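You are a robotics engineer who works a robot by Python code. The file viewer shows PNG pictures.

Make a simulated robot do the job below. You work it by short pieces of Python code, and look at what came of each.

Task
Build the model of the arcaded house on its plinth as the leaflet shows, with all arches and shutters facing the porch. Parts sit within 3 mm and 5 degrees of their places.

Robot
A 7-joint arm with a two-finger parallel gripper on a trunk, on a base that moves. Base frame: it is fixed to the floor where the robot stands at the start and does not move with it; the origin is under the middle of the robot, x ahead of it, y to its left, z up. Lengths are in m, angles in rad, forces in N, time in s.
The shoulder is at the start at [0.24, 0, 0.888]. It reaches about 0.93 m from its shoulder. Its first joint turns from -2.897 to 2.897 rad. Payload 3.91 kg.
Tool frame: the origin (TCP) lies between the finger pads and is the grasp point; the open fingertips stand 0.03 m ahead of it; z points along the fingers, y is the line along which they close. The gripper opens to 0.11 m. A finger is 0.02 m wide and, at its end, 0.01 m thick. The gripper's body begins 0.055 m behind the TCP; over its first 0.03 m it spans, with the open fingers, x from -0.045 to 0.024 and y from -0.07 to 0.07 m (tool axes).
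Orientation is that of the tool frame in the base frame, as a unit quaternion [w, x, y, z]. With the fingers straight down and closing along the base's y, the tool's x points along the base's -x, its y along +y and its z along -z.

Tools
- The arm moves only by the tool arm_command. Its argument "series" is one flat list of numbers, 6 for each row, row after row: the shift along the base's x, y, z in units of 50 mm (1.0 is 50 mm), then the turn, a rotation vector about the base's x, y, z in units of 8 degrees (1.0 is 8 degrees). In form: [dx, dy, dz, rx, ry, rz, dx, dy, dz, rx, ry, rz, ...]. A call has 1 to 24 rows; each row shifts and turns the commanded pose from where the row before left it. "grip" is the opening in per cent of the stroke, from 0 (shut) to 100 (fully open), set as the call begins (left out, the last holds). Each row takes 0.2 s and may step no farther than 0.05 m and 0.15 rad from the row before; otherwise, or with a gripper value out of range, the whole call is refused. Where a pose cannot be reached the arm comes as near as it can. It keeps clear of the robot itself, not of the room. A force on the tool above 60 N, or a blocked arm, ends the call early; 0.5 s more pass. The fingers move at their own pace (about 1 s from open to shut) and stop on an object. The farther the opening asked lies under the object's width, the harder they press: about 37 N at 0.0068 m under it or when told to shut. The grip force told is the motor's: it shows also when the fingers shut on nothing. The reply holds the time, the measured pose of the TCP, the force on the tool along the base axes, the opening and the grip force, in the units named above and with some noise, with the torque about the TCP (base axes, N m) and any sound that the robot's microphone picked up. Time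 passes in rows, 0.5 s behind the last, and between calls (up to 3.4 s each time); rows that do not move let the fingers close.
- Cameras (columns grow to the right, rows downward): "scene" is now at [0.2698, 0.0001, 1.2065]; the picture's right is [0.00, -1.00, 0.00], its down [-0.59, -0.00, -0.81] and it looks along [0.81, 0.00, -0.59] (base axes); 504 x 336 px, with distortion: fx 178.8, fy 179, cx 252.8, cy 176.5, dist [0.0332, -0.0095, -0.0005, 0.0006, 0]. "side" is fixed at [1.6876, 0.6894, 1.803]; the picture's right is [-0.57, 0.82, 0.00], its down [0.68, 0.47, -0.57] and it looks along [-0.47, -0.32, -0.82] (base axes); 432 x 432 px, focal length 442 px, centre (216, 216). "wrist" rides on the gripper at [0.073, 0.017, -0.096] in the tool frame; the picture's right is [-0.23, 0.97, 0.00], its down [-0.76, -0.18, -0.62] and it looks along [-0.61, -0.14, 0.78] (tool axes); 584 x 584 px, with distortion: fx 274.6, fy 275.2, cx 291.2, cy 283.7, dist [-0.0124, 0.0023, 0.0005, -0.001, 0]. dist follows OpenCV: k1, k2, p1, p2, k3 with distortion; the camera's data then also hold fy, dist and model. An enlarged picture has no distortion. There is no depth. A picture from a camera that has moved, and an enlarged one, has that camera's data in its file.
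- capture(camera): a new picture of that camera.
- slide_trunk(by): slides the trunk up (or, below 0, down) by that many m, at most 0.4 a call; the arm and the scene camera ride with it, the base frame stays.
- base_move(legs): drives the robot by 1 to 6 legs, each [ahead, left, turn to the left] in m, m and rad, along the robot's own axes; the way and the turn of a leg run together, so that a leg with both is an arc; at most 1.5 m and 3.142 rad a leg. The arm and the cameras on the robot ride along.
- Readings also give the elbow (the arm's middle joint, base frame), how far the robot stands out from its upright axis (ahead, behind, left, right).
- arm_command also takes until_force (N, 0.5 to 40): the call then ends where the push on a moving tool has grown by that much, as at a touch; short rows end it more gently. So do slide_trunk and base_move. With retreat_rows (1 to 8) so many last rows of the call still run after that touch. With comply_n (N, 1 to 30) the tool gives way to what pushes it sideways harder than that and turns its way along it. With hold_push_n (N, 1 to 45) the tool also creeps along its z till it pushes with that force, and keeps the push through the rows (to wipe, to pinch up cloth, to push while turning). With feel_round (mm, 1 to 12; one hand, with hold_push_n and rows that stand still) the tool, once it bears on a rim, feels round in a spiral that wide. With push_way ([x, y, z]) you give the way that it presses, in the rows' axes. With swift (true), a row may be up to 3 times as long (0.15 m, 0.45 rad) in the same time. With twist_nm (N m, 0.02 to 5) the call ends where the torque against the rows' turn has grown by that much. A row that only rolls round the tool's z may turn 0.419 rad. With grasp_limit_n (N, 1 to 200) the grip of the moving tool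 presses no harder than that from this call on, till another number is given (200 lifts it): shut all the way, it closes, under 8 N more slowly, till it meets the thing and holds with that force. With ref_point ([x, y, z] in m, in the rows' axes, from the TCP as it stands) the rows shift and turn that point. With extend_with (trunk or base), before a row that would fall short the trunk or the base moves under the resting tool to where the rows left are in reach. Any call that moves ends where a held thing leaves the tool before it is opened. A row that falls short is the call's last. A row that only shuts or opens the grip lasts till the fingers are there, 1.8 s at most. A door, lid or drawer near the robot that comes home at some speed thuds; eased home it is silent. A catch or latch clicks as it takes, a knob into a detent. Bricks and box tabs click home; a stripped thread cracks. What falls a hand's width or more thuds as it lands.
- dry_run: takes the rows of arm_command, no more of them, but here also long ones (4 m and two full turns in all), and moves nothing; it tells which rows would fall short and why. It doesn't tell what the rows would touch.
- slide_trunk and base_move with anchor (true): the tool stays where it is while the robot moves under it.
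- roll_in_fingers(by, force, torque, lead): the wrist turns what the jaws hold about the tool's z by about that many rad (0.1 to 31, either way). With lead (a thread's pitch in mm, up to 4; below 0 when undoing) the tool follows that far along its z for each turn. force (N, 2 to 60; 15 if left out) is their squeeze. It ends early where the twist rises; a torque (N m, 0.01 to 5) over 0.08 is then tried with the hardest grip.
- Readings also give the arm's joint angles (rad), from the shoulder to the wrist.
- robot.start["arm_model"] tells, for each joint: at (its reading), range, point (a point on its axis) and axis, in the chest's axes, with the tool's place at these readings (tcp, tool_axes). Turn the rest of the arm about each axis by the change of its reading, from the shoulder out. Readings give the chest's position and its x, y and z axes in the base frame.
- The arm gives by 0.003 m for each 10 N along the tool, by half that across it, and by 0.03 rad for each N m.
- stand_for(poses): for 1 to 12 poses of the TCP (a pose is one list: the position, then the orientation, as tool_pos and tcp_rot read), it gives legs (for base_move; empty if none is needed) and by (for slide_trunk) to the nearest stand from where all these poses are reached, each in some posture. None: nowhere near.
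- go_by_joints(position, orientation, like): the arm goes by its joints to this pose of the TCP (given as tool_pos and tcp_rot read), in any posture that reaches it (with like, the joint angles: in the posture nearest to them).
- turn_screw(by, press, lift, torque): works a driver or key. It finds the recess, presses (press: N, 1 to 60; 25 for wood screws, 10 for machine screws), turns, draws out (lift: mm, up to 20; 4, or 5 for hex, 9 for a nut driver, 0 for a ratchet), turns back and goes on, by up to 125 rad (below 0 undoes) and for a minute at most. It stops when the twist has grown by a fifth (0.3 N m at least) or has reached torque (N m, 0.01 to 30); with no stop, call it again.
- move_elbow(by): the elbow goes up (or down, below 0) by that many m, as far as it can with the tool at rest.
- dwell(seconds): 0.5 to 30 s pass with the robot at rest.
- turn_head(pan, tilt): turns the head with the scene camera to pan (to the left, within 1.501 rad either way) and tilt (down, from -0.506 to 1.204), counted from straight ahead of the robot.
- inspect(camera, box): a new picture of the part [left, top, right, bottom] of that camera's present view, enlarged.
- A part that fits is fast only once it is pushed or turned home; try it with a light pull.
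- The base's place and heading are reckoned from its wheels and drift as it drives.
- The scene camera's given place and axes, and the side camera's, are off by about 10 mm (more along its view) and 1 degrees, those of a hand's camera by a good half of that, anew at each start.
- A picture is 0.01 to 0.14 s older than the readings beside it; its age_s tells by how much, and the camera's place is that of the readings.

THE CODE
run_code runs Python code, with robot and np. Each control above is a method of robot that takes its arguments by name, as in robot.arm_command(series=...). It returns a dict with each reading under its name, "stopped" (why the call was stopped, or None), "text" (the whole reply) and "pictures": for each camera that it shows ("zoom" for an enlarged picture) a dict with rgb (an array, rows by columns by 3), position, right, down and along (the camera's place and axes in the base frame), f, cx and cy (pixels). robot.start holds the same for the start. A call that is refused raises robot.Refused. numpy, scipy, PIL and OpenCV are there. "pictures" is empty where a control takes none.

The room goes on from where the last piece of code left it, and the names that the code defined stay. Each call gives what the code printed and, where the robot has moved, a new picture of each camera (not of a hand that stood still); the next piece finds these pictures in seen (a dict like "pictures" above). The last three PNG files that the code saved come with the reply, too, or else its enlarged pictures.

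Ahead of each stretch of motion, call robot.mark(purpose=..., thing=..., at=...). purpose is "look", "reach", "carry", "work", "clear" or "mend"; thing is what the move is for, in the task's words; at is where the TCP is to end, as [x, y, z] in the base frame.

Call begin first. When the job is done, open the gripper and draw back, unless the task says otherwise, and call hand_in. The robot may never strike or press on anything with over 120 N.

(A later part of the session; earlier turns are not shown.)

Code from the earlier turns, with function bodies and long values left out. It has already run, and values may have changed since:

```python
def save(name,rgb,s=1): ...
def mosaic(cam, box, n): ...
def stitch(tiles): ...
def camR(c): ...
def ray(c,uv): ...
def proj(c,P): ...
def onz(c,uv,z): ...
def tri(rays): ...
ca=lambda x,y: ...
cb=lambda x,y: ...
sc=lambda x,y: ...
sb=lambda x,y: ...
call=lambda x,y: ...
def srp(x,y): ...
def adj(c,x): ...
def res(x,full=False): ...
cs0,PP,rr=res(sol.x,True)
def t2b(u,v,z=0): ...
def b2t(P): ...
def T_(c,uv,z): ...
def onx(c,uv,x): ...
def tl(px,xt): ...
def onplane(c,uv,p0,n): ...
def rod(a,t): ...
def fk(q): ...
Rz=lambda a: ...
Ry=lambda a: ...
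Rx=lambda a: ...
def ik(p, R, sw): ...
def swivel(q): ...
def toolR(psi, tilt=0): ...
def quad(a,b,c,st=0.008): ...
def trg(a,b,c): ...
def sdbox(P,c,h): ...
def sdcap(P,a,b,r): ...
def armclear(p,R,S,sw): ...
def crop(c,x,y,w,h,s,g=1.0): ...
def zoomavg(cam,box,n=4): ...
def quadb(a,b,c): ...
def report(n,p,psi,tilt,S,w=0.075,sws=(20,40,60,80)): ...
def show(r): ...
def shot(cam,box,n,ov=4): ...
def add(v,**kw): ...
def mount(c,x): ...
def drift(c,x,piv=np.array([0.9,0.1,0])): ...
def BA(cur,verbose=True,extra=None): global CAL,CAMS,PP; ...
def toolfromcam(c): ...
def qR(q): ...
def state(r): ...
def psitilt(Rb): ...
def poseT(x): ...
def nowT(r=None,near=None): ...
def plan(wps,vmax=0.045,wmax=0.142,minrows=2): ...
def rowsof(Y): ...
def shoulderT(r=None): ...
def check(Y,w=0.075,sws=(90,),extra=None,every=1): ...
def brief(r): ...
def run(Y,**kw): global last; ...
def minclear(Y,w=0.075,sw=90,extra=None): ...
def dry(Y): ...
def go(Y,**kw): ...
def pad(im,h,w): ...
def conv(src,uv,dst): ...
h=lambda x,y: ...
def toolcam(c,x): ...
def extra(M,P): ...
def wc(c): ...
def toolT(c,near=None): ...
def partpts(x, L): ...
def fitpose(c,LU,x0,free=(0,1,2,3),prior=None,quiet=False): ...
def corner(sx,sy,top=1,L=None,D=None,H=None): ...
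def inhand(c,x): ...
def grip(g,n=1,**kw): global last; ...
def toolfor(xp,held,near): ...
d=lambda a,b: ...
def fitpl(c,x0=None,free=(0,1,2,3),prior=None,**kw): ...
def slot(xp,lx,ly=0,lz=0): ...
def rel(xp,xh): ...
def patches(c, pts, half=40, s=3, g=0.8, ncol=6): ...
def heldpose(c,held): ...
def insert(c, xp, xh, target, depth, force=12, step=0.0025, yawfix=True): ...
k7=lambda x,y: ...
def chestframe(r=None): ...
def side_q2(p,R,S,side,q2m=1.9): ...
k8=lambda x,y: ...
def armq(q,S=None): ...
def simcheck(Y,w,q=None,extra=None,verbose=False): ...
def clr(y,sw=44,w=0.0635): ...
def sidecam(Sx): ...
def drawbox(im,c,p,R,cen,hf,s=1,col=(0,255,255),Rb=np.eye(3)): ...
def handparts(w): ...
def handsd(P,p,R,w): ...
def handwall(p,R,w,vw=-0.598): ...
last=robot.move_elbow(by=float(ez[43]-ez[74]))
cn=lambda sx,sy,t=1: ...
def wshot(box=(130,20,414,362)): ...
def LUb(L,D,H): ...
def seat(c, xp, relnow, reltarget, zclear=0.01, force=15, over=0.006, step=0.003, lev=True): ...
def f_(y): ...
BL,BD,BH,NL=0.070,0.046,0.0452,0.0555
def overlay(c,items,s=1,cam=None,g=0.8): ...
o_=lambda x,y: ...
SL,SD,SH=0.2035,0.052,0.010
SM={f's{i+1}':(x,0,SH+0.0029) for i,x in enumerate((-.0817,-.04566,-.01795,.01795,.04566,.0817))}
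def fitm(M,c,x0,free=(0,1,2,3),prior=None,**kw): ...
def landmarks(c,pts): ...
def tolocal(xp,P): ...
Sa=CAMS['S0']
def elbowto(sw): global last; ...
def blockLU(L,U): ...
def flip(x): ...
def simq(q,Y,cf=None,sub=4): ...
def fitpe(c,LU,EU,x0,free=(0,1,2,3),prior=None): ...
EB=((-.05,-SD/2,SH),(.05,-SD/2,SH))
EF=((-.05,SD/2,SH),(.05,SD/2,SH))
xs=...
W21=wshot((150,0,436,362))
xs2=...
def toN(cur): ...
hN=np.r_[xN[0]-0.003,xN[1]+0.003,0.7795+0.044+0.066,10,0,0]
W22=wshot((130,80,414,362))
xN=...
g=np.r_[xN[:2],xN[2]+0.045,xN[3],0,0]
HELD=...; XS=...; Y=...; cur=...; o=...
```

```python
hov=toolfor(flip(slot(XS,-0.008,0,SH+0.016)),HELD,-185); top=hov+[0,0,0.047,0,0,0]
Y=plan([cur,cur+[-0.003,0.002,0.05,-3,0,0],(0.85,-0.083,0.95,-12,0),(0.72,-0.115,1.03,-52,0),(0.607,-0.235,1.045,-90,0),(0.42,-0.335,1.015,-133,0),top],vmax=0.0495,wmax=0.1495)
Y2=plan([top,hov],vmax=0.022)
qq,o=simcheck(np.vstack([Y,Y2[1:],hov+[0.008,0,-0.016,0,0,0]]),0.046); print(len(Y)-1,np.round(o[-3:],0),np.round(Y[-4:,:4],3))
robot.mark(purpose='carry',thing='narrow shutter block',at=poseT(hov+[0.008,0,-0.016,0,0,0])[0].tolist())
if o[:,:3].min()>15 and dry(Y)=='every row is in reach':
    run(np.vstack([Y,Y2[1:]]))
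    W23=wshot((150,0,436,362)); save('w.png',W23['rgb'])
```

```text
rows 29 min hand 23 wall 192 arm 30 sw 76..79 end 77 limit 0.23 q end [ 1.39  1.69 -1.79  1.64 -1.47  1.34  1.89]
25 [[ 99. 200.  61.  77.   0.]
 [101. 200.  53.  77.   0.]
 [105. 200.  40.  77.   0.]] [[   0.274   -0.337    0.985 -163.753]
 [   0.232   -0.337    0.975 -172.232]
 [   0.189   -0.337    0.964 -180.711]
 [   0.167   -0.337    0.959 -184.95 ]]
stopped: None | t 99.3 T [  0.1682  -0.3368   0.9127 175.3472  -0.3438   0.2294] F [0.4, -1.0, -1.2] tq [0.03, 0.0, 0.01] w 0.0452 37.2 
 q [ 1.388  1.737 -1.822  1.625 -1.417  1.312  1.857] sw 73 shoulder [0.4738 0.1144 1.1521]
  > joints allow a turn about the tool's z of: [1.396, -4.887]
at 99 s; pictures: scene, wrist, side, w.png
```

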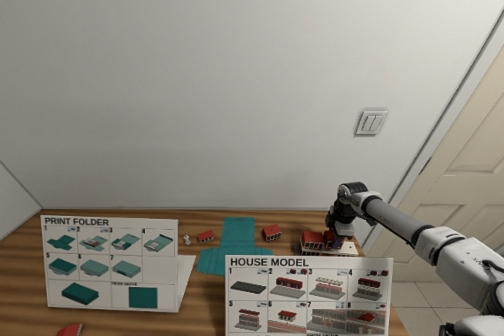

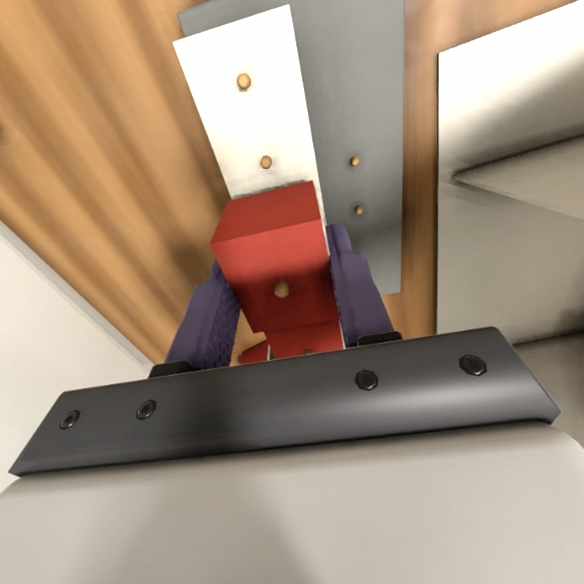

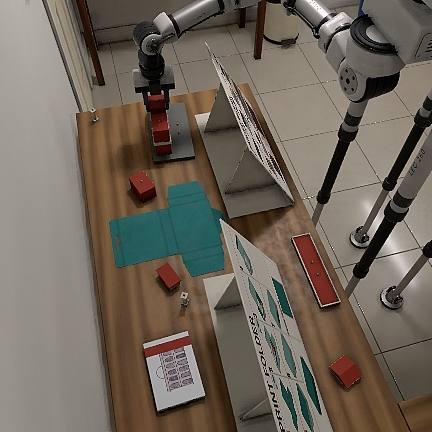

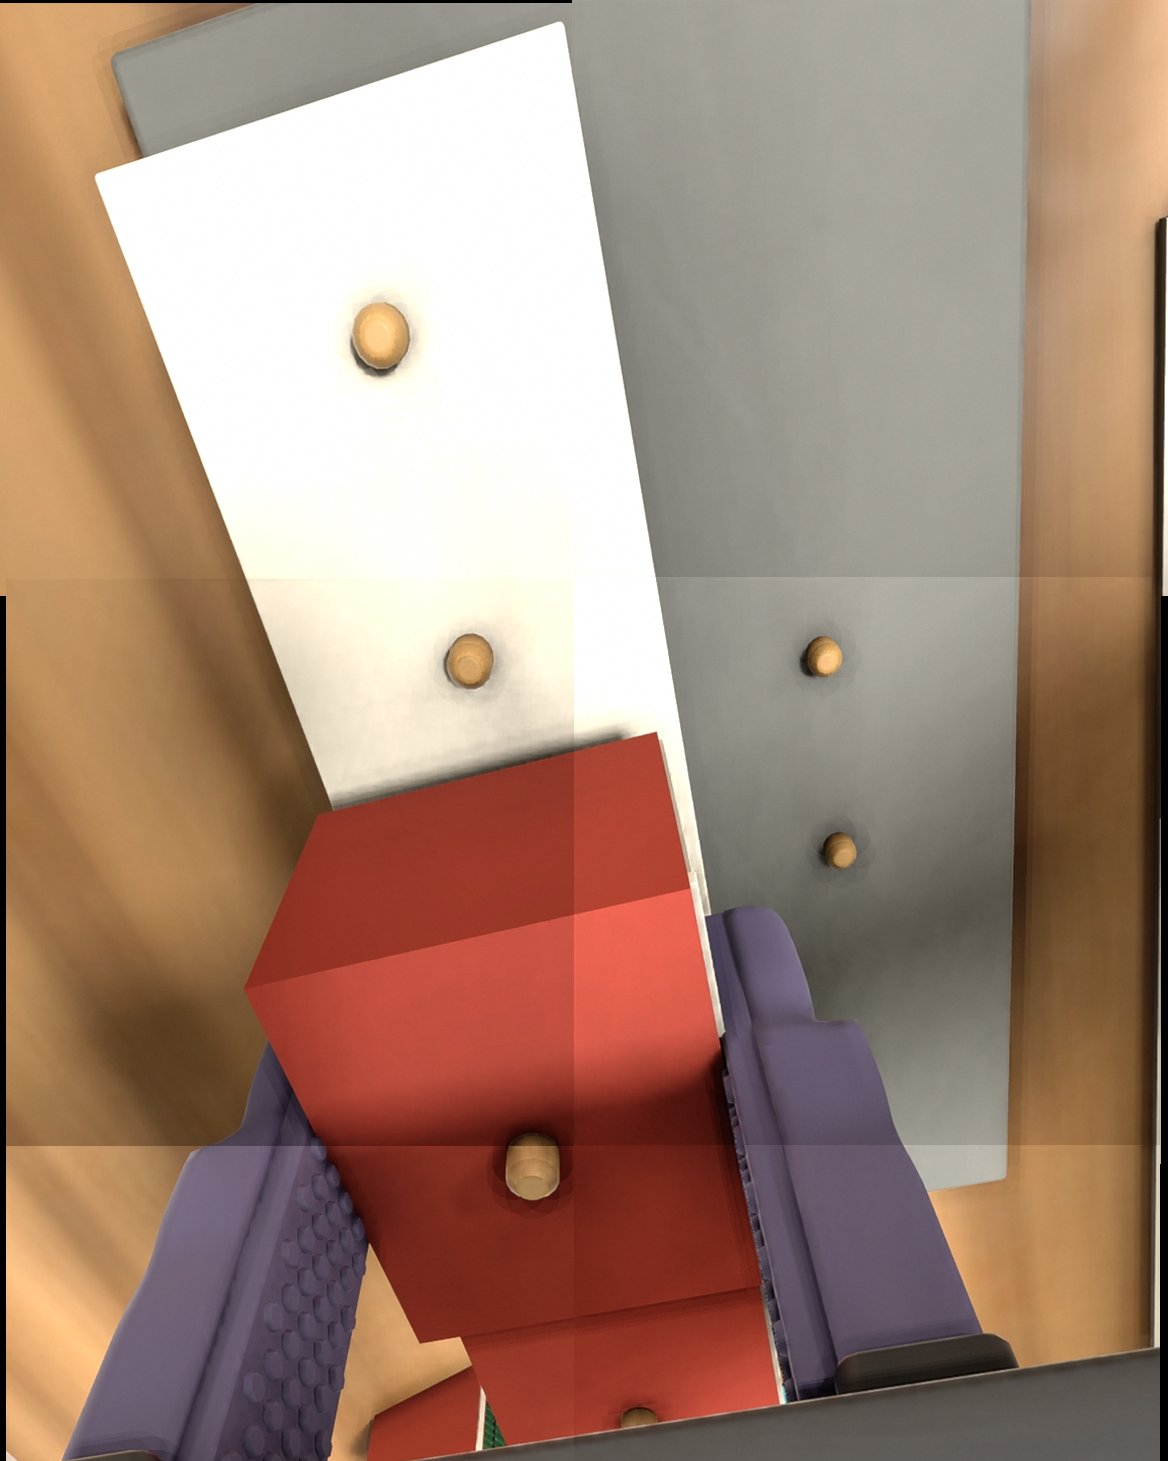

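```python
xs=fitpe(wc(W23),[(SM['s1'],(381,335)),(SM['s2'],(470,661)),(SM['mm'],(94,175)),(SM['mp'],(564,21))],[(EB,[(334,808)]),(EF,[(709,910)])],XS)
xp=fitpl(W23,q1=(824,656),q2=(840,850),plc3=(1006,1178),plc=(110,56)); print('slab rel plinth',rel(xp,xs))
UN=dict(pp0=(319,815),pm0=(657,732),pp1=(245,989),pm1=(690,889),mp1=(420,1343),peg=(532,1166))
xh=fitpose(wc(W23),blockLU(NL,UN),heldpose(W23,HELD),free=range(6)); xh[3]-=180; xh[4:]*=-1; r_=rel(xs,xh); print(r_)
if abs(r_[0]+8)<3 and abs(r_[1])<3:
    HELD=seat(W23,xs,r_,[-0.2,0,SH*1e3],force=12,over=0.006)
    W24=wshot((150,0,436,362)); save('w.png',W24['rgb'],0.7)
```

```text
fit [ 0.1751 -0.3372  0.8406 -5.0309  0.      0.    ] res [ 0.2 -0.6  0.1 -0.1  0.4  0.  -0.3  0.4  1.2 -0.8]
fit [ 0.1749 -0.3366  0.7968 -4.8894  0.      0.    ] res [-0.  -0.3  0.1  0.9 -0.1 -0.6 -0.  -0.1]
slab rel plinth [ 0.2028 -0.6468 43.7369 -0.1415  0.      0.    ]
fit [  0.1682  -0.3366   0.8659 175.6859  -0.1441   0.4147] res [ 0.5  0.6 -0.3  0.  -0.5  0.2  0.4 -0.7 -0.7 -1.3  0.6  1.2]
[-6.9087 -0.0224 25.3251  0.7168  0.1441 -0.4147]
stopped: stopped in row 9: the force on the tool changed by as much as was asked; the commanded pose now lies on the row's line, as far along as the tool got | t 102.0 T [  0.1736  -0.3386   0.8965 174.4751  -0.1062  -0.0432] F [-0.3, 0.2, 3.1] tq [0.02, -0.01, -0.01] w 0.0452 37.2 
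 q [ 1.374  1.719 -1.843  1.625 -1.431  1.295  1.888] sw 73 shoulder [0.4738 0.1147 1.152 ]
  > joints allow a turn about the tool's z of: [1.047, -4.887]
  > stopped in row 9: the force on the tool changed by as much as was asked; the commanded pose now lies on the row's line, as far along as the tool got
rows 9 sank mm 16.2 expected 15.3
at 102 s; pictures: scene, wrist, side, w.png
```

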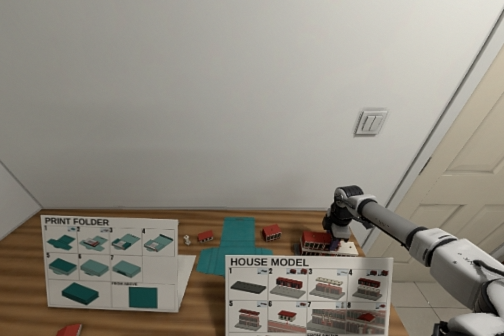

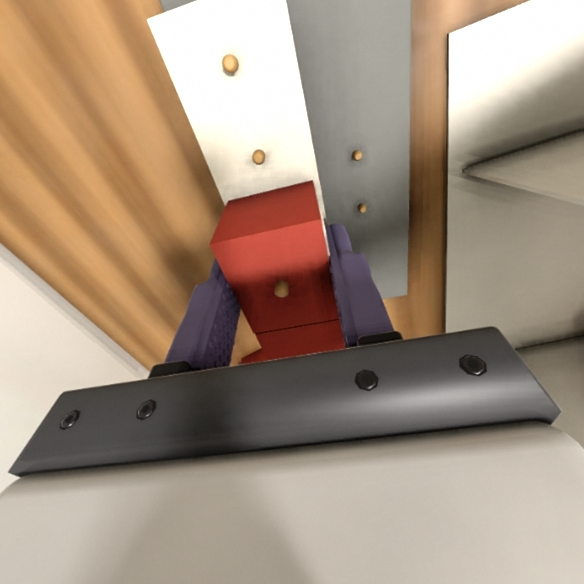

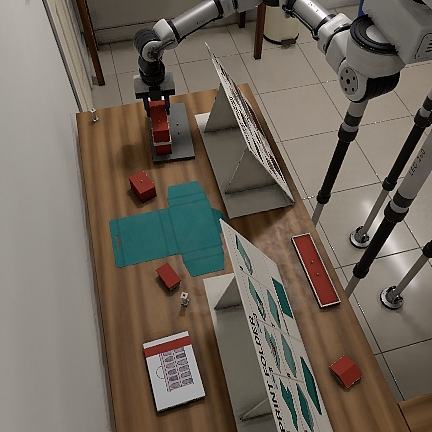

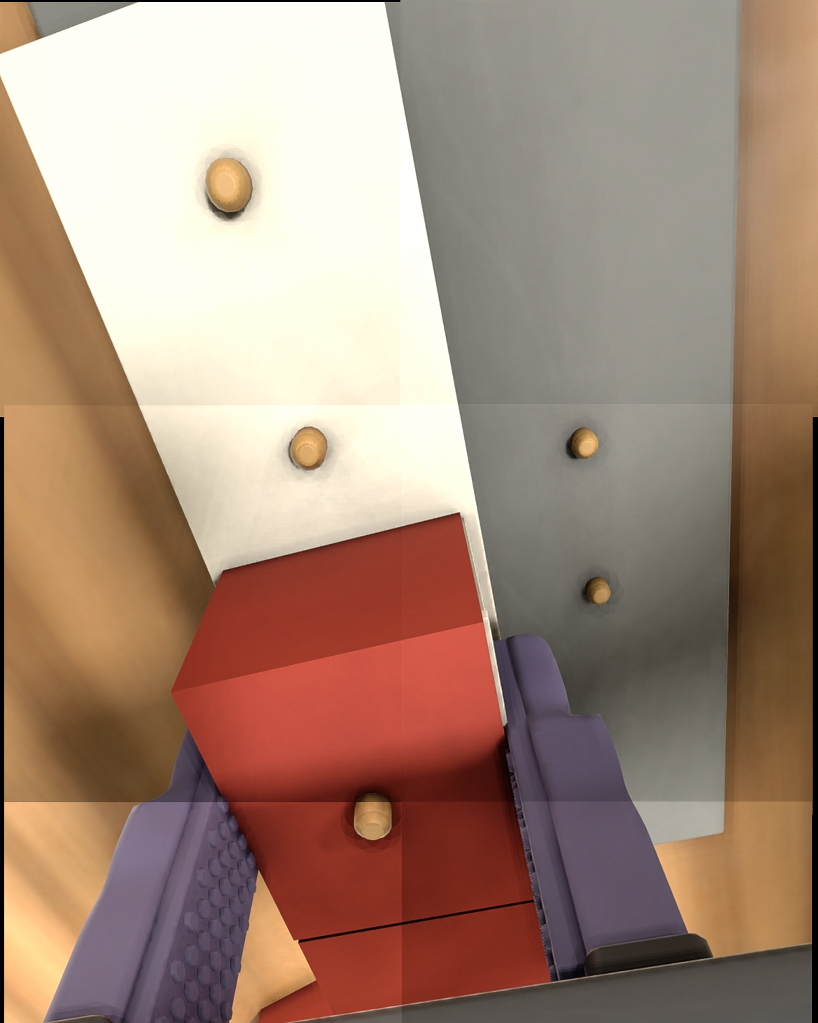

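```python
xs2=fitpe(wc(W24),[(SM['s1'],k7(229,184)),(SM['s2'],k7(308,448))],[(EB,[k7(0,62),k7(215,585)]),(EF,[k7(385,2),k7(478,505)])],xs)
print('seated rel',rel(xs2,heldpose(W24,HELD)))
xC=fitpose(Sa,[(corner(-1,-1),(340,633)),(corner(-1,1),(427,591)),(corner(1,1),(499,688)),(corner(1,-1),(411,731))],(0.3836,-0.4293,0.7795,19),free=(0,1,3))
robot.mark(purpose='clear',thing='narrow shutter block',at=poseT(nowT()+[0,0,0.05,0,0,0])[0].tolist())
grip(60)
cur=nowT(near=-185); hC=np.r_[xC[:2],0.7795+0.044+0.052,xC[3]-180,0,0]
Y=plan([cur,cur+[0.002,-0.001,0.052,0,0,0],(0.26,-0.385,0.955,-175,0),(0.36,-0.425,0.92,-163,0),hC],vmax=0.04)
qq,o=simcheck(np.vstack([Y,hC-[0,0,0.052,0,0,0]]),0.066,verbose=True)
robot.mark(purpose='reach',thing='last shutter block',at=t2b(xC[0],xC[1],0.8235).tolist())
if o[:-1,:3].min()>25:
    go(Y); W25=wshot((130,80,414,362)); save('w.png',W25['rgb'])
```

```text
fit [ 0.1757 -0.3372  0.8385 -5.0951  0.      0.    ] res [ 2.2 -0.1  1.9 -1.4  2.9 -0.6 -1.   3.1]
seated rel [-0.1985 -0.1828 10.9122 -0.131  -0.1838 -0.041 ]
fit [ 0.3841 -0.4286  0.7795 18.9317  0.      0.    ] res [ 0.  -0.6 -0.3 -0.5  0.2 -0.1  0.   1.1]
stopped: None | t 102.8 T [  0.1744  -0.3385   0.896  174.3252   0.1091  -0.5738] F [-0.2, 0.5, 0.7] tq [-0.01, 0.03, 0.0] w 0.0664 0.1 
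 q [ 1.368  1.717 -1.845  1.618 -1.428  1.302  1.887] sw 73 shoulder [0.4738 0.1144 1.1521]
  > mean force: [-0.27, -0.15, 1.84]
  > joints allow a turn about the tool's z of: [1.047, -4.887]
[   0.174   -0.339    0.896 -185.675    0.109] [106.9 197.5  48.6  73.1   0.4] [ 1.37  1.72 -1.84  1.62 -1.43  1.3   1.89]
[   0.175   -0.339    0.923 -185.675    0.109] [101.9 197.4  69.7  73.1   0.4] [ 1.38  1.75 -1.81  1.63 -1.39  1.34  1.88]
[   0.187   -0.346    0.951 -184.392    0.091] [108.3 190.9  93.7  73.2   0.4] [ 1.36  1.79 -1.77  1.63 -1.36  1.37  1.88]
[   0.221   -0.365    0.954 -180.065    0.036] [128.1 174.2  99.7  73.5   0.4] [ 1.3   1.79 -1.76  1.64 -1.36  1.37  1.88]
[   0.254   -0.382    0.955 -175.691    0.001] [144.3 155.  102.4  73.8   0.4] [ 1.23  1.79 -1.76  1.64 -1.36  1.38  1.87]
[   0.289   -0.398    0.952 -171.341    0.   ] [159.2 137.7  98.   74.2   0.4] [ 1.15  1.78 -1.76  1.63 -1.37  1.38  1.87]
[   0.323   -0.413    0.941 -167.117    0.   ] [173.1 122.3  91.4  74.5   0.4] [ 1.08  1.76 -1.77  1.61 -1.39  1.37  1.86]
[   0.355   -0.424    0.924 -163.458    0.   ] [183.6 110.7  81.8  74.8   0.4] [ 1.    1.73 -1.79  1.6  -1.41  1.35  1.85]
[   0.377   -0.428    0.893 -161.509    0.   ] [191.  106.4  64.1  75.    0.5] [ 0.96  1.69 -1.83  1.59 -1.46  1.32  1.86]
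[   0.384   -0.429    0.876 -161.068    0.   ] [195.7 105.8  53.5  75.    0.5] [ 0.94  1.66 -1.85  1.59 -1.48  1.29  1.87]
[   0.384   -0.429    0.824 -161.068    0.   ] [189.1 105.8  21.7  75.    0.6] [ 0.92  1.59 -1.91  1.55 -1.54  1.23  1.87]
rows 10 min hand 102 wall 106 arm 22 sw 73..75 end 75 limit 0.38 q end [ 0.92  1.59 -1.91  1.55 -1.54  1.23  1.87]
stopped: None | t 105.1 T [   0.3847   -0.4287    0.8756 -160.8602   -0.2539   -0.0353] F [-0.3, 0.2, 0.5] tq [0.0, -0.02, 0.0] w 0.0664 0.1 
 q [ 0.934  1.676 -1.861  1.587 -1.473  1.281  1.871] sw 74 shoulder [0.4737 0.1145 1.1521]
  > joints allow a turn about the tool's z of: [1.047, -4.887]
at 105 s; pictures: scene, wrist, side, w.png
```

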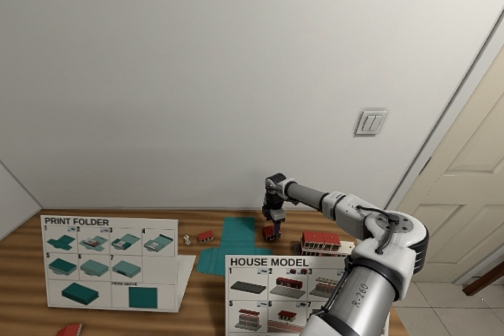

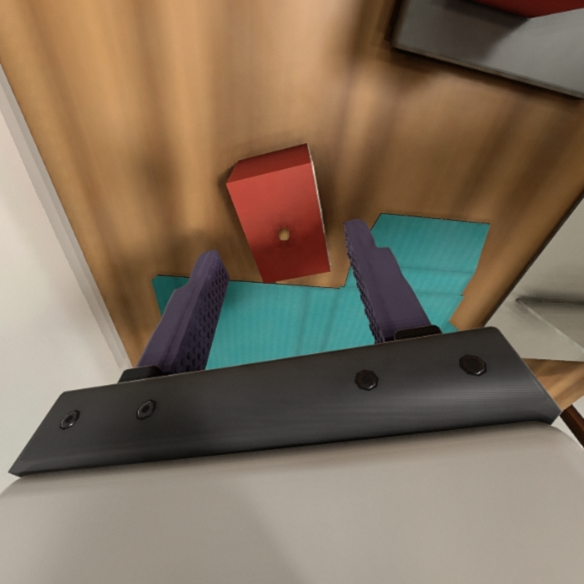

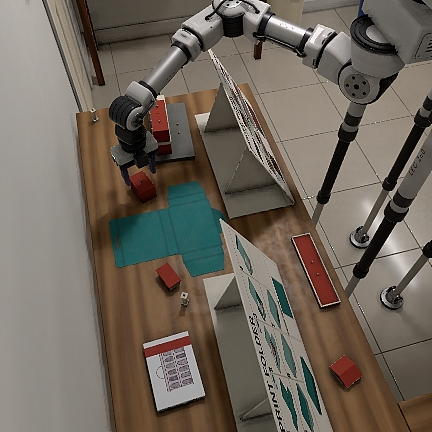

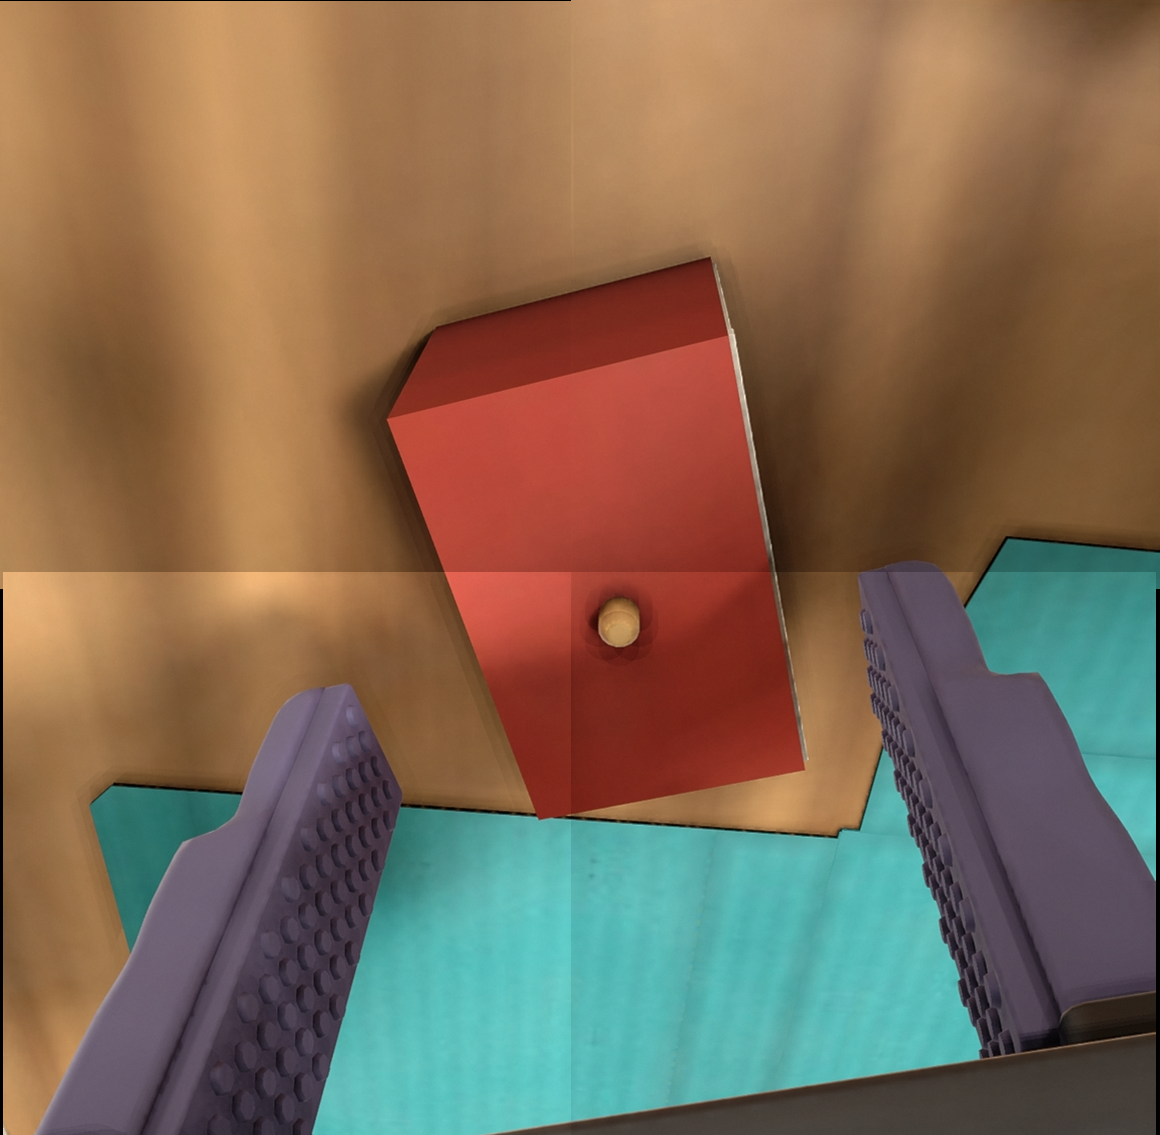

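```python
xC=fitpose(wc(W25),blockLU(BL,dict(pp1=(387,419),pm1=(729,336),pp0=(436,327),pm0=(711,257),mp1=(539,820),mm1=(805,770),peg=(619,622))),flip(xC))
cur=toolT(W25,-161); g=np.r_[xC[:2],xC[2]+0.045,xC[3],0,0]
Y=plan([cur,g+[0,0,0.035,0,0,0],g],vmax=0.018); qq,o=simcheck(Y,0.066)
if o[:,:3].min()>15:
    go(Y); grip(0)
    HELD=(np.array([0,0,0.045]),np.diag([1.,-1,-1]))
    hov=toolfor(flip(slot(XS,-0.0637-0.008,0,SH+0.016)),HELD,-185); cur=nowT(near=-161)
    Y=plan([cur,cur+[-0.005,0,0.045,0,0,0],(0.32,-0.43,0.935,-168,0),(0.17,-0.385,0.96,-180,0),hov+[-0.002,-0.004,0.036,0,0,0],hov],vmax=0.04)
    qq,o=simcheck(Y,0.046); print(np.round(Y[:,:4],3))
```

```text
fit [   0.3831   -0.4269    0.7796 -161.1543    0.        0.    ] res [ 0.5  0.2 -0.3 -0.2  0.6 -0.6 -0.6 -0.4 -0.3 -0.1 -0.  -0.1  0.2  1.1]
rows 4 min hand 188 wall 107 arm 25 sw 74..74 end 74 limit 0.49 q end [ 0.91  1.6  -1.92  1.55 -1.53  1.22  1.87]
stopped: None | t 106.3 T [   0.3828   -0.4288    0.8246 -161.4327    0.0607    0.3184] F [-0.5, -1.3, 0.2] tq [0.02, -0.03, 0.0] w 0.0664 0.1 
 q [ 0.918  1.604 -1.922  1.553 -1.527  1.216  1.876] sw 74 shoulder [0.4737 0.1145 1.1521]
  > joints allow a turn about the tool's z of: [1.047, -4.887]
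stopped: None | t 107.7 T [   0.3826   -0.4291    0.8246 -161.4327    0.0607    0.3184] F [0.1, 0.3, -0.7] tq [-0.02, 0.01, 0.02] w 0.0455 36.4 
 q [ 0.918  1.604 -1.92   1.552 -1.527  1.216  1.876] sw 74 shoulder [0.4738 0.1144 1.1521]
  > mean force: [0.07, 0.17, 0.0]
  > joints allow a turn about the tool's z of: [1.047, -4.887]
rows 12 min hand 97 wall 105 arm 25 sw 73..74 end 73 limit 0.38 q end [ 1.41  1.73 -1.84  1.48 -1.38  1.33  1.69]
[[   0.383   -0.429    0.825 -161.433]
 [   0.381   -0.429    0.851 -161.433]
 [   0.371   -0.429    0.887 -161.978]
 [   0.348   -0.43     0.916 -164.765]
 [   0.317   -0.43     0.936 -168.288]
 [   0.281   -0.425    0.946 -171.447]
 [   0.246   -0.415    0.953 -174.274]
 [   0.211   -0.403    0.958 -176.925]
 [   0.177   -0.388    0.96  -179.493]
 [   0.144   -0.37     0.959 -181.906]
 [   0.114   -0.348    0.955 -184.057]
 [   0.102   -0.332    0.93  -184.95 ]
 [   0.104   -0.331    0.912 -184.95 ]]
at 108 s; pictures: scene, wrist, side
```

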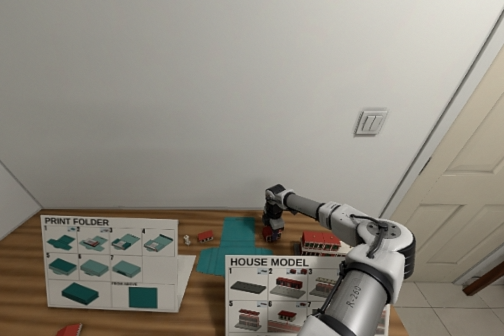

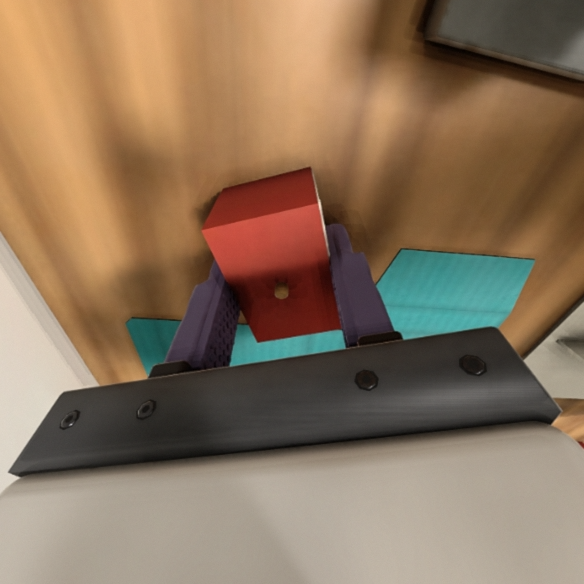

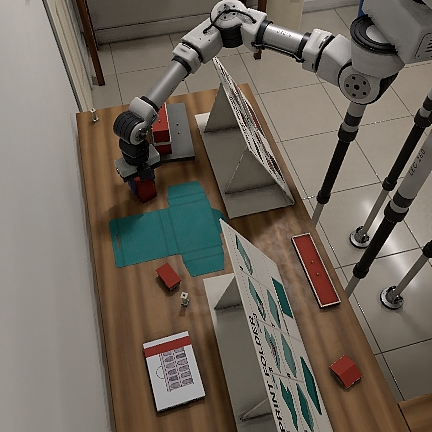

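```python
top=hov+[-0.002,-0.003,0.044,0,0,0]
Y=plan([cur,cur+[-0.005,0,0.045,0,0,0],(0.32,-0.43,0.935,-168,0),(0.17,-0.39,0.96,-180,0),top],vmax=0.042)
Y=np.vstack([Y,plan([top,hov],vmax=0.02)[1:]]); print(np.round(Y[-6:,:4],3))
robot.mark(purpose='carry',thing='last shutter block',at=poseT(hov+[0.008,0,-0.016,0,0,0])[0].tolist())
go(Y)
W26=wshot((150,0,436,362)); save('w.png',W26['rgb'])
```

```text
[[   0.116   -0.349    0.958 -183.954]
 [   0.102   -0.334    0.956 -184.95 ]
 [   0.102   -0.334    0.946 -184.95 ]
 [   0.103   -0.333    0.932 -184.95 ]
 [   0.103   -0.332    0.919 -184.95 ]
 [   0.104   -0.331    0.912 -184.95 ]]
stopped: None | t 110.9 T [  0.1042  -0.3315   0.9112 175.0919   0.1935  -0.168 ] F [0.5, -0.6, -0.8] tq [-0.01, 0.01, 0.0] w 0.0455 36.6 
 q [ 1.405  1.737 -1.852  1.468 -1.367  1.314  1.676] sw 72 shoulder [0.4737 0.1143 1.1521]
  > joints allow a turn about the tool's z of: [1.571, -4.712]
at 111 s; pictures: scene, wrist, side, w.png
```

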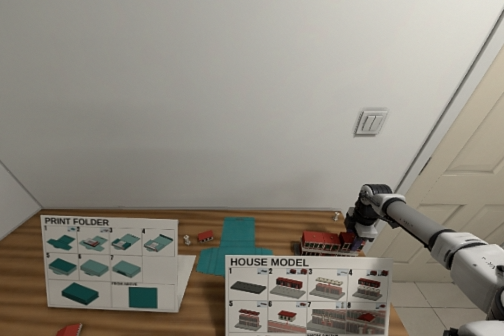

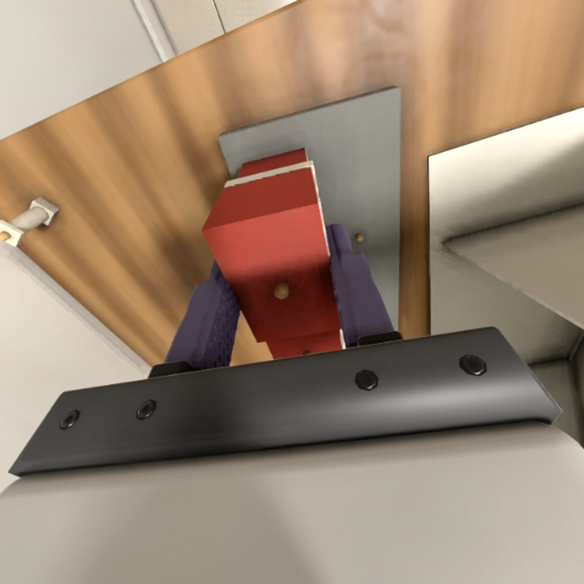

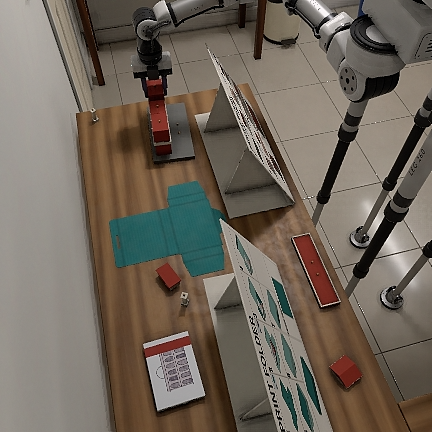

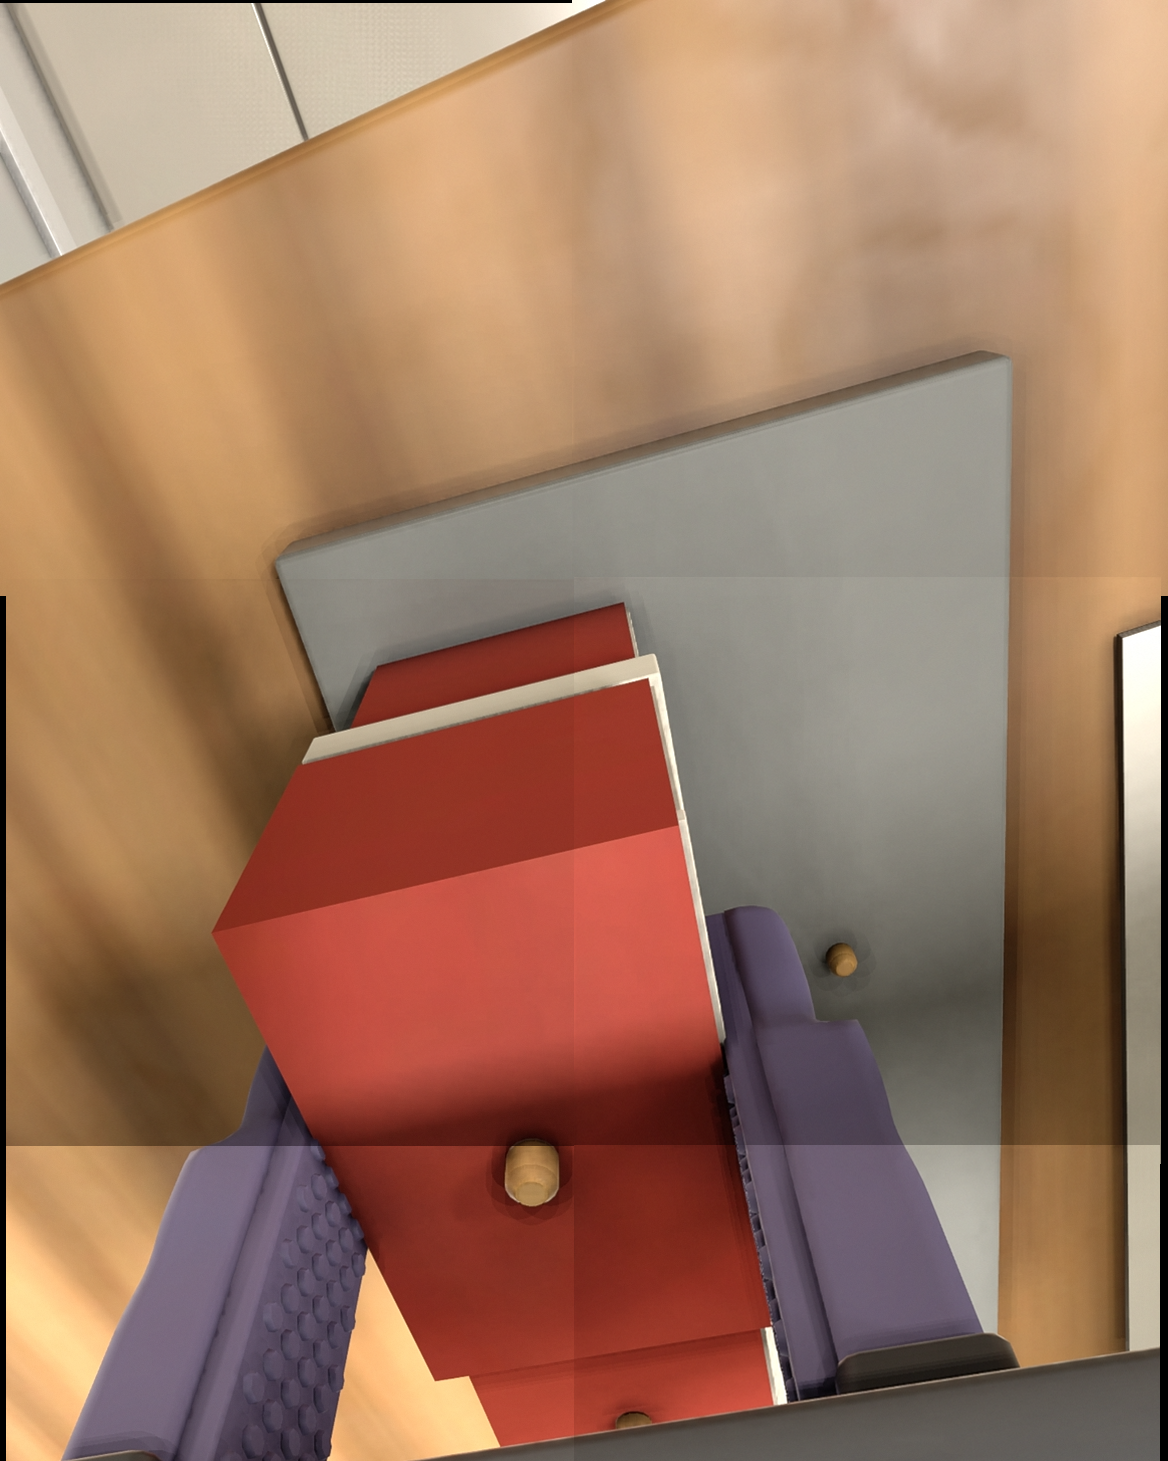

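```python
xp=fitpl(W26,plc=(276,560),plc4=(1011,359),q1=(842,959))
xs_a=np.r_[b2t(partpts(xp,(0.0002,-0.00065,0.0440))[0]),xp[3]-0.14]
SM['mm0']=(-SL/2,-SD/2,0);SM['mp0']=(-SL/2,SD/2,0)
xs=fitm(SM,W26,xs_a,prior=[.001,.001,.0005,.1,1,1],mm=(302,762),mp=(659,673),mm0=(314,738),mp0=(655,654)); print('diff',rel(xs_a,xs))
UC=dict(pp0=(302,765),pm0=(648,679),pp1=(212,932),pm1=(679,825),mp1=(436,1381),peg=(531,1173))
xh=fitpose(wc(W26),blockLU(BL,UC),heldpose(W26,HELD),free=range(6)); xh[3]-=180; xh[4:]*=-1; r_=rel(xs,xh); print(r_)
if abs(r_[0]+71.7)<3 and abs(r_[1])<3 and np.abs(rel(xs_a,xs)[:2]).max()<1:
    HELD=seat(W26,xs,r_,[-63.9,0,SH*1e3],force=12,over=0.006)
    W27=wshot((150,80,436,362)); save('w.png',W27['rgb'],0.7)
```

```text
fit [ 0.174  -0.3367  0.7955 -4.8709  0.      0.    ] res [ 0.6  0.3  0.1 -0.6 -0.8  0.5]
fit [ 0.1744 -0.3376  0.8397 -4.9781  0.      0.    ] res [ 0.2 -0.4  0.5  1.   0.1 -0.2 -0.7 -0.6]
diff [ 0.235  -0.2799  0.193   0.0328  0.      0.    ]
fit [  0.1038  -0.3299   0.8654 175.4439   0.3062  -0.4842] res [-1.3  0.9  1.3 -0.4  0.7 -0.3 -1.  -0.2 -0.8 -0.5  0.9  0.7]
[-70.9578   1.5879  25.6588   0.422   -0.3062   0.4842]
stopped: None | t 112.9 T [  0.1111  -0.3319   0.8954 174.6872   0.0192   0.2554] F [-0.1, 0.2, 10.5] tq [0.25, 0.01, 0.04] w 0.0455 36.5 
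 q [ 1.398  1.717 -1.871  1.482 -1.389  1.285  1.709] sw 72 shoulder [0.4749 0.1159 1.1525]
  > joints allow a turn about the tool's z of: [1.571, -4.712]
rows 9 sank mm 15.8 expected 15.7
at 113 s; pictures: scene, wrist, side, w.png
```

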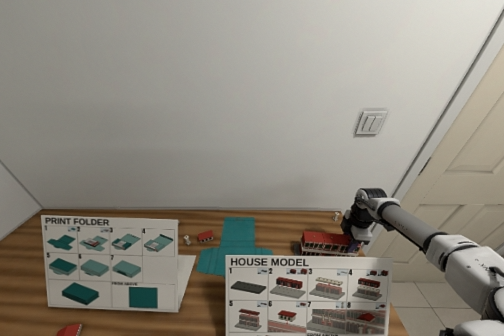

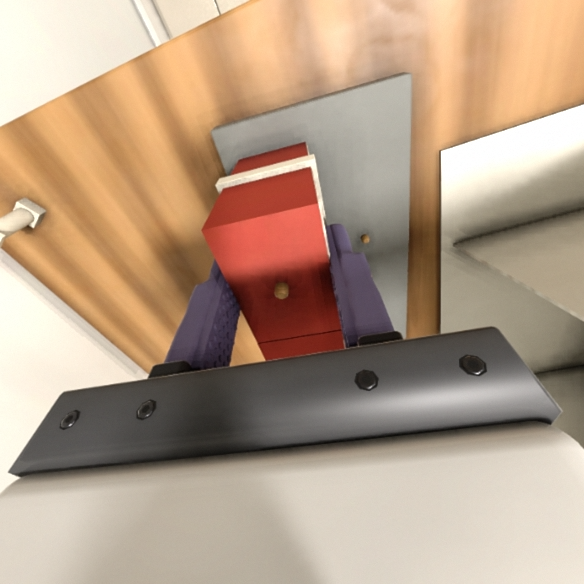

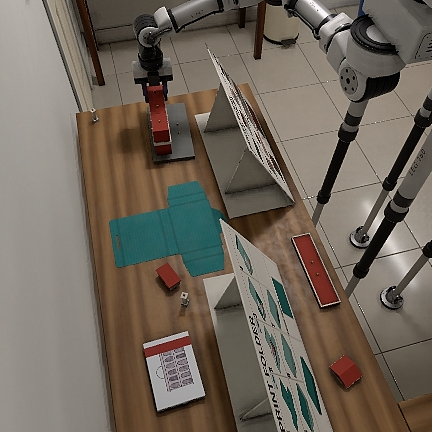

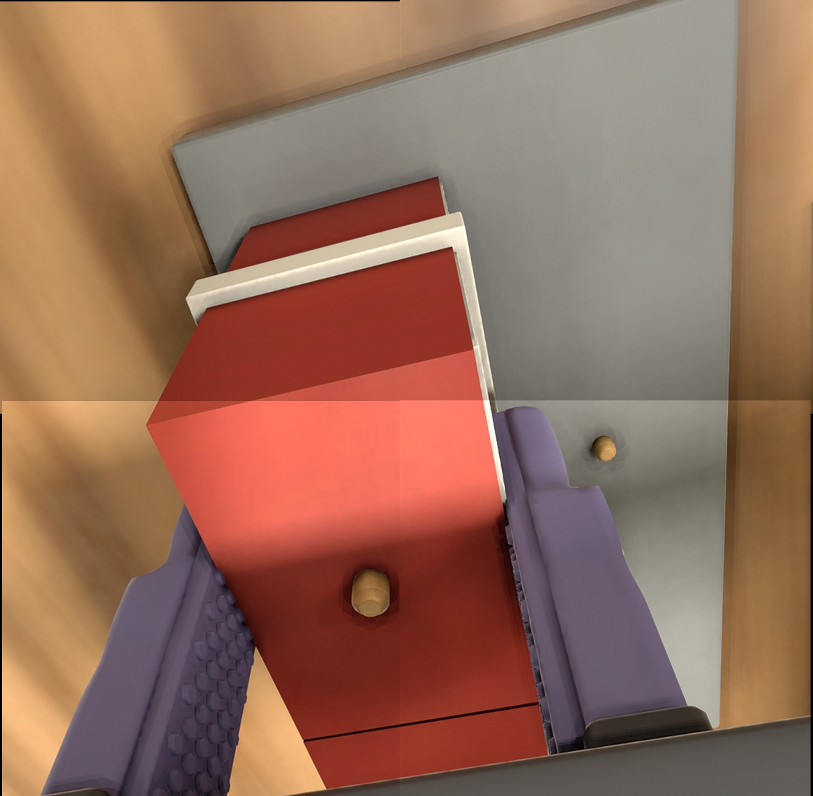

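```python
xs2=fitm(SM,W27,xs,prior=[.002,.002,.002,.1,1,1],mm=k7(186,298),mp=k7(466,226),mm0=k7(196,281),mp0=k7(461,212)); print('seated rel',rel(xs2,heldpose(W27,HELD)))
RL,RD=0.2035,0.052
xR=np.r_[(b2t(PP['r1'])+b2t(PP['r2']))[:2]/2,0.7795,0.1]
print([T_(Sa,p,0.7795+0.0145) for p in [sc(416,140),sc(526,115),sc(713,529),sc(595,561)]])
cur=nowT(near=-185); hR=np.r_[xR[0],xR[1]-0.003,0.7795+0.032+0.10,0,0,0]
def toR(cur): return plan([cur,cur+[0.001,0,0.052,3,0,0],(0.36,-0.335,0.99,-135,0),(0.607,-0.235,1.03,-75,0),(0.70,-0.10,1.0,-30,0),hR],vmax=0.0495,wmax=0.1495)
Y=toR(cur); qq,o=simcheck(np.vstack([Y,hR-[0,0,0.05,0,0,0],hR-[0,0,0.1,0,0,0]]),0.07); print(np.round(o[-8:],1)); print(dry(Y))
```

```text
fit [ 0.1743 -0.3379  0.8404 -4.9937  0.      0.    ] res [-0.5  0.9 -0.8  0.7  0.7 -0.7  0.6 -0.9]
seated rel [-63.9401   0.1356   9.7586  -0.1723  -0.1508   0.1658]
[array([ 0.6427, -0.0762,  0.794 ]), array([ 0.6429, -0.0244,  0.794 ]), array([ 0.8457, -0.024 ,  0.794 ]), array([ 0.8464, -0.0752,  0.794 ])]
rows 26 min hand 41 wall 190 arm 3 sw 72..79 end 79 limit 0.12 q end [ 0.12  1.59 -2.02  2.34 -1.88  1.24  0.7 ]
[[ 86.2 394.3 125.9  77.    0.1]
 [ 92.  422.1 120.1  77.2   0.1]
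 [ 95.9 447.3 111.8  77.5   0.1]
 [ 94.7 466.4 100.5  77.8   0.1]
 [ 89.8 479.6  82.   78.1   0.1]
 [ 86.2 485.6  70.9  78.2   0.1]
 [ 61.4 485.6  35.8  78.3   0.2]
 [ 40.7 485.6   3.3  78.6   0.2]]
every row is in reach
at 113 s; pictures: scene, wrist, side
```

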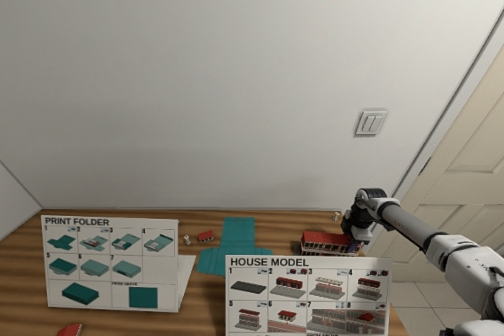

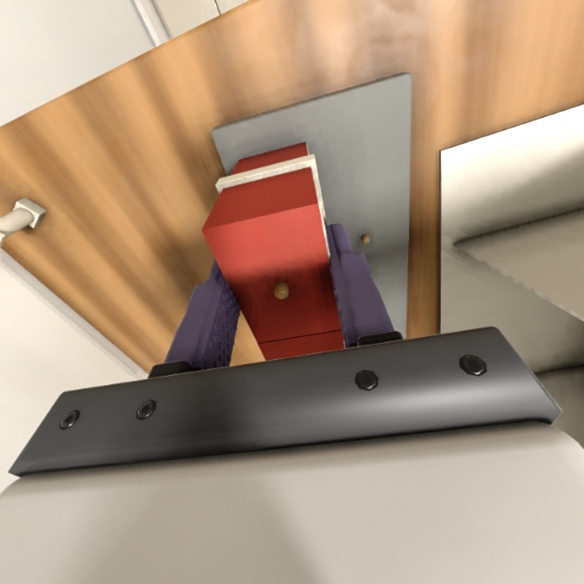

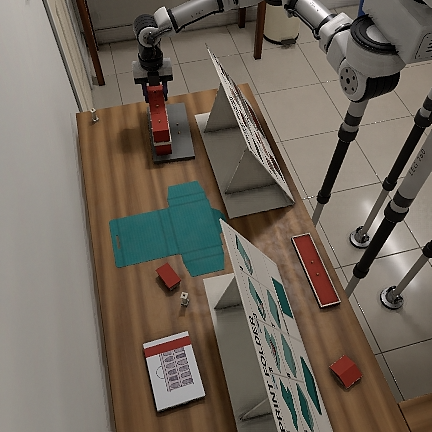

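```python
robot.mark(purpose='clear',thing='last shutter block',at=poseT(nowT()+[0,0,0.05,0,0,0])[0].tolist())
grip(64)
cur=nowT(near=-185); hR[2]=0.7795+0.032+0.08
Y=toR(cur); print(len(Y)-1); qq,o=simcheck(Y,0.07)
robot.mark(purpose='reach',thing='long roof',at=t2b(xR[0],xR[1],0.812).tolist())
if o[:,:3].min()>35 and go(Y):
    elbowto(63)
    W28=wshot((130,0,414,362)); save('w.png',W28['rgb'])
```

```text
stopped: None | t 114.1 T [  0.1113  -0.3326   0.8946 174.6873   0.0626   0.1494] F [0.2, -0.2, 0.7] tq [0.02, 0.0, 0.01] w 0.0702 0.1 
 q [ 1.4    1.717 -1.871  1.484 -1.389  1.283  1.71 ] sw 72 shoulder [0.4749 0.1158 1.1515]
  > mean force: [0.13, -0.11, 0.14]
  > joints allow a turn about the tool's z of: [1.571, -4.712]
24
rows 24 min hand 52 wall 190 arm 45 sw 72..78 end 78 limit 0.12 q end [ 0.17  1.7  -1.81  2.41 -1.66  1.32  0.68]
stopped: None | t 119.5 T [ 0.7427 -0.054   0.8871  0.3281 -0.1523  0.0552] F [-0.2, -0.2, 0.8] tq [0.03, 0.03, -0.04] w 0.0702 0.0 
 q [ 0.166  1.712 -1.834  2.412 -1.674  1.286  0.677] sw 77 shoulder [0.4752 0.114  1.1532]
  > joints allow a turn about the tool's z of: [2.269, -3.665]
stopped: None | t 120.4 T [ 0.7426 -0.0542  0.8874  0.0721 -0.256   0.0072] F [-0.1, 0.4, 0.0] tq [-0.02, 0.04, 0.01] w 0.0702 0.0 
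 q [ 0.094  1.939 -1.937  2.414 -1.585  1.054  0.693] sw 62 shoulder [0.4748 0.1158 1.1519]
at 120 s; pictures: scene, wrist, side, w.png
```

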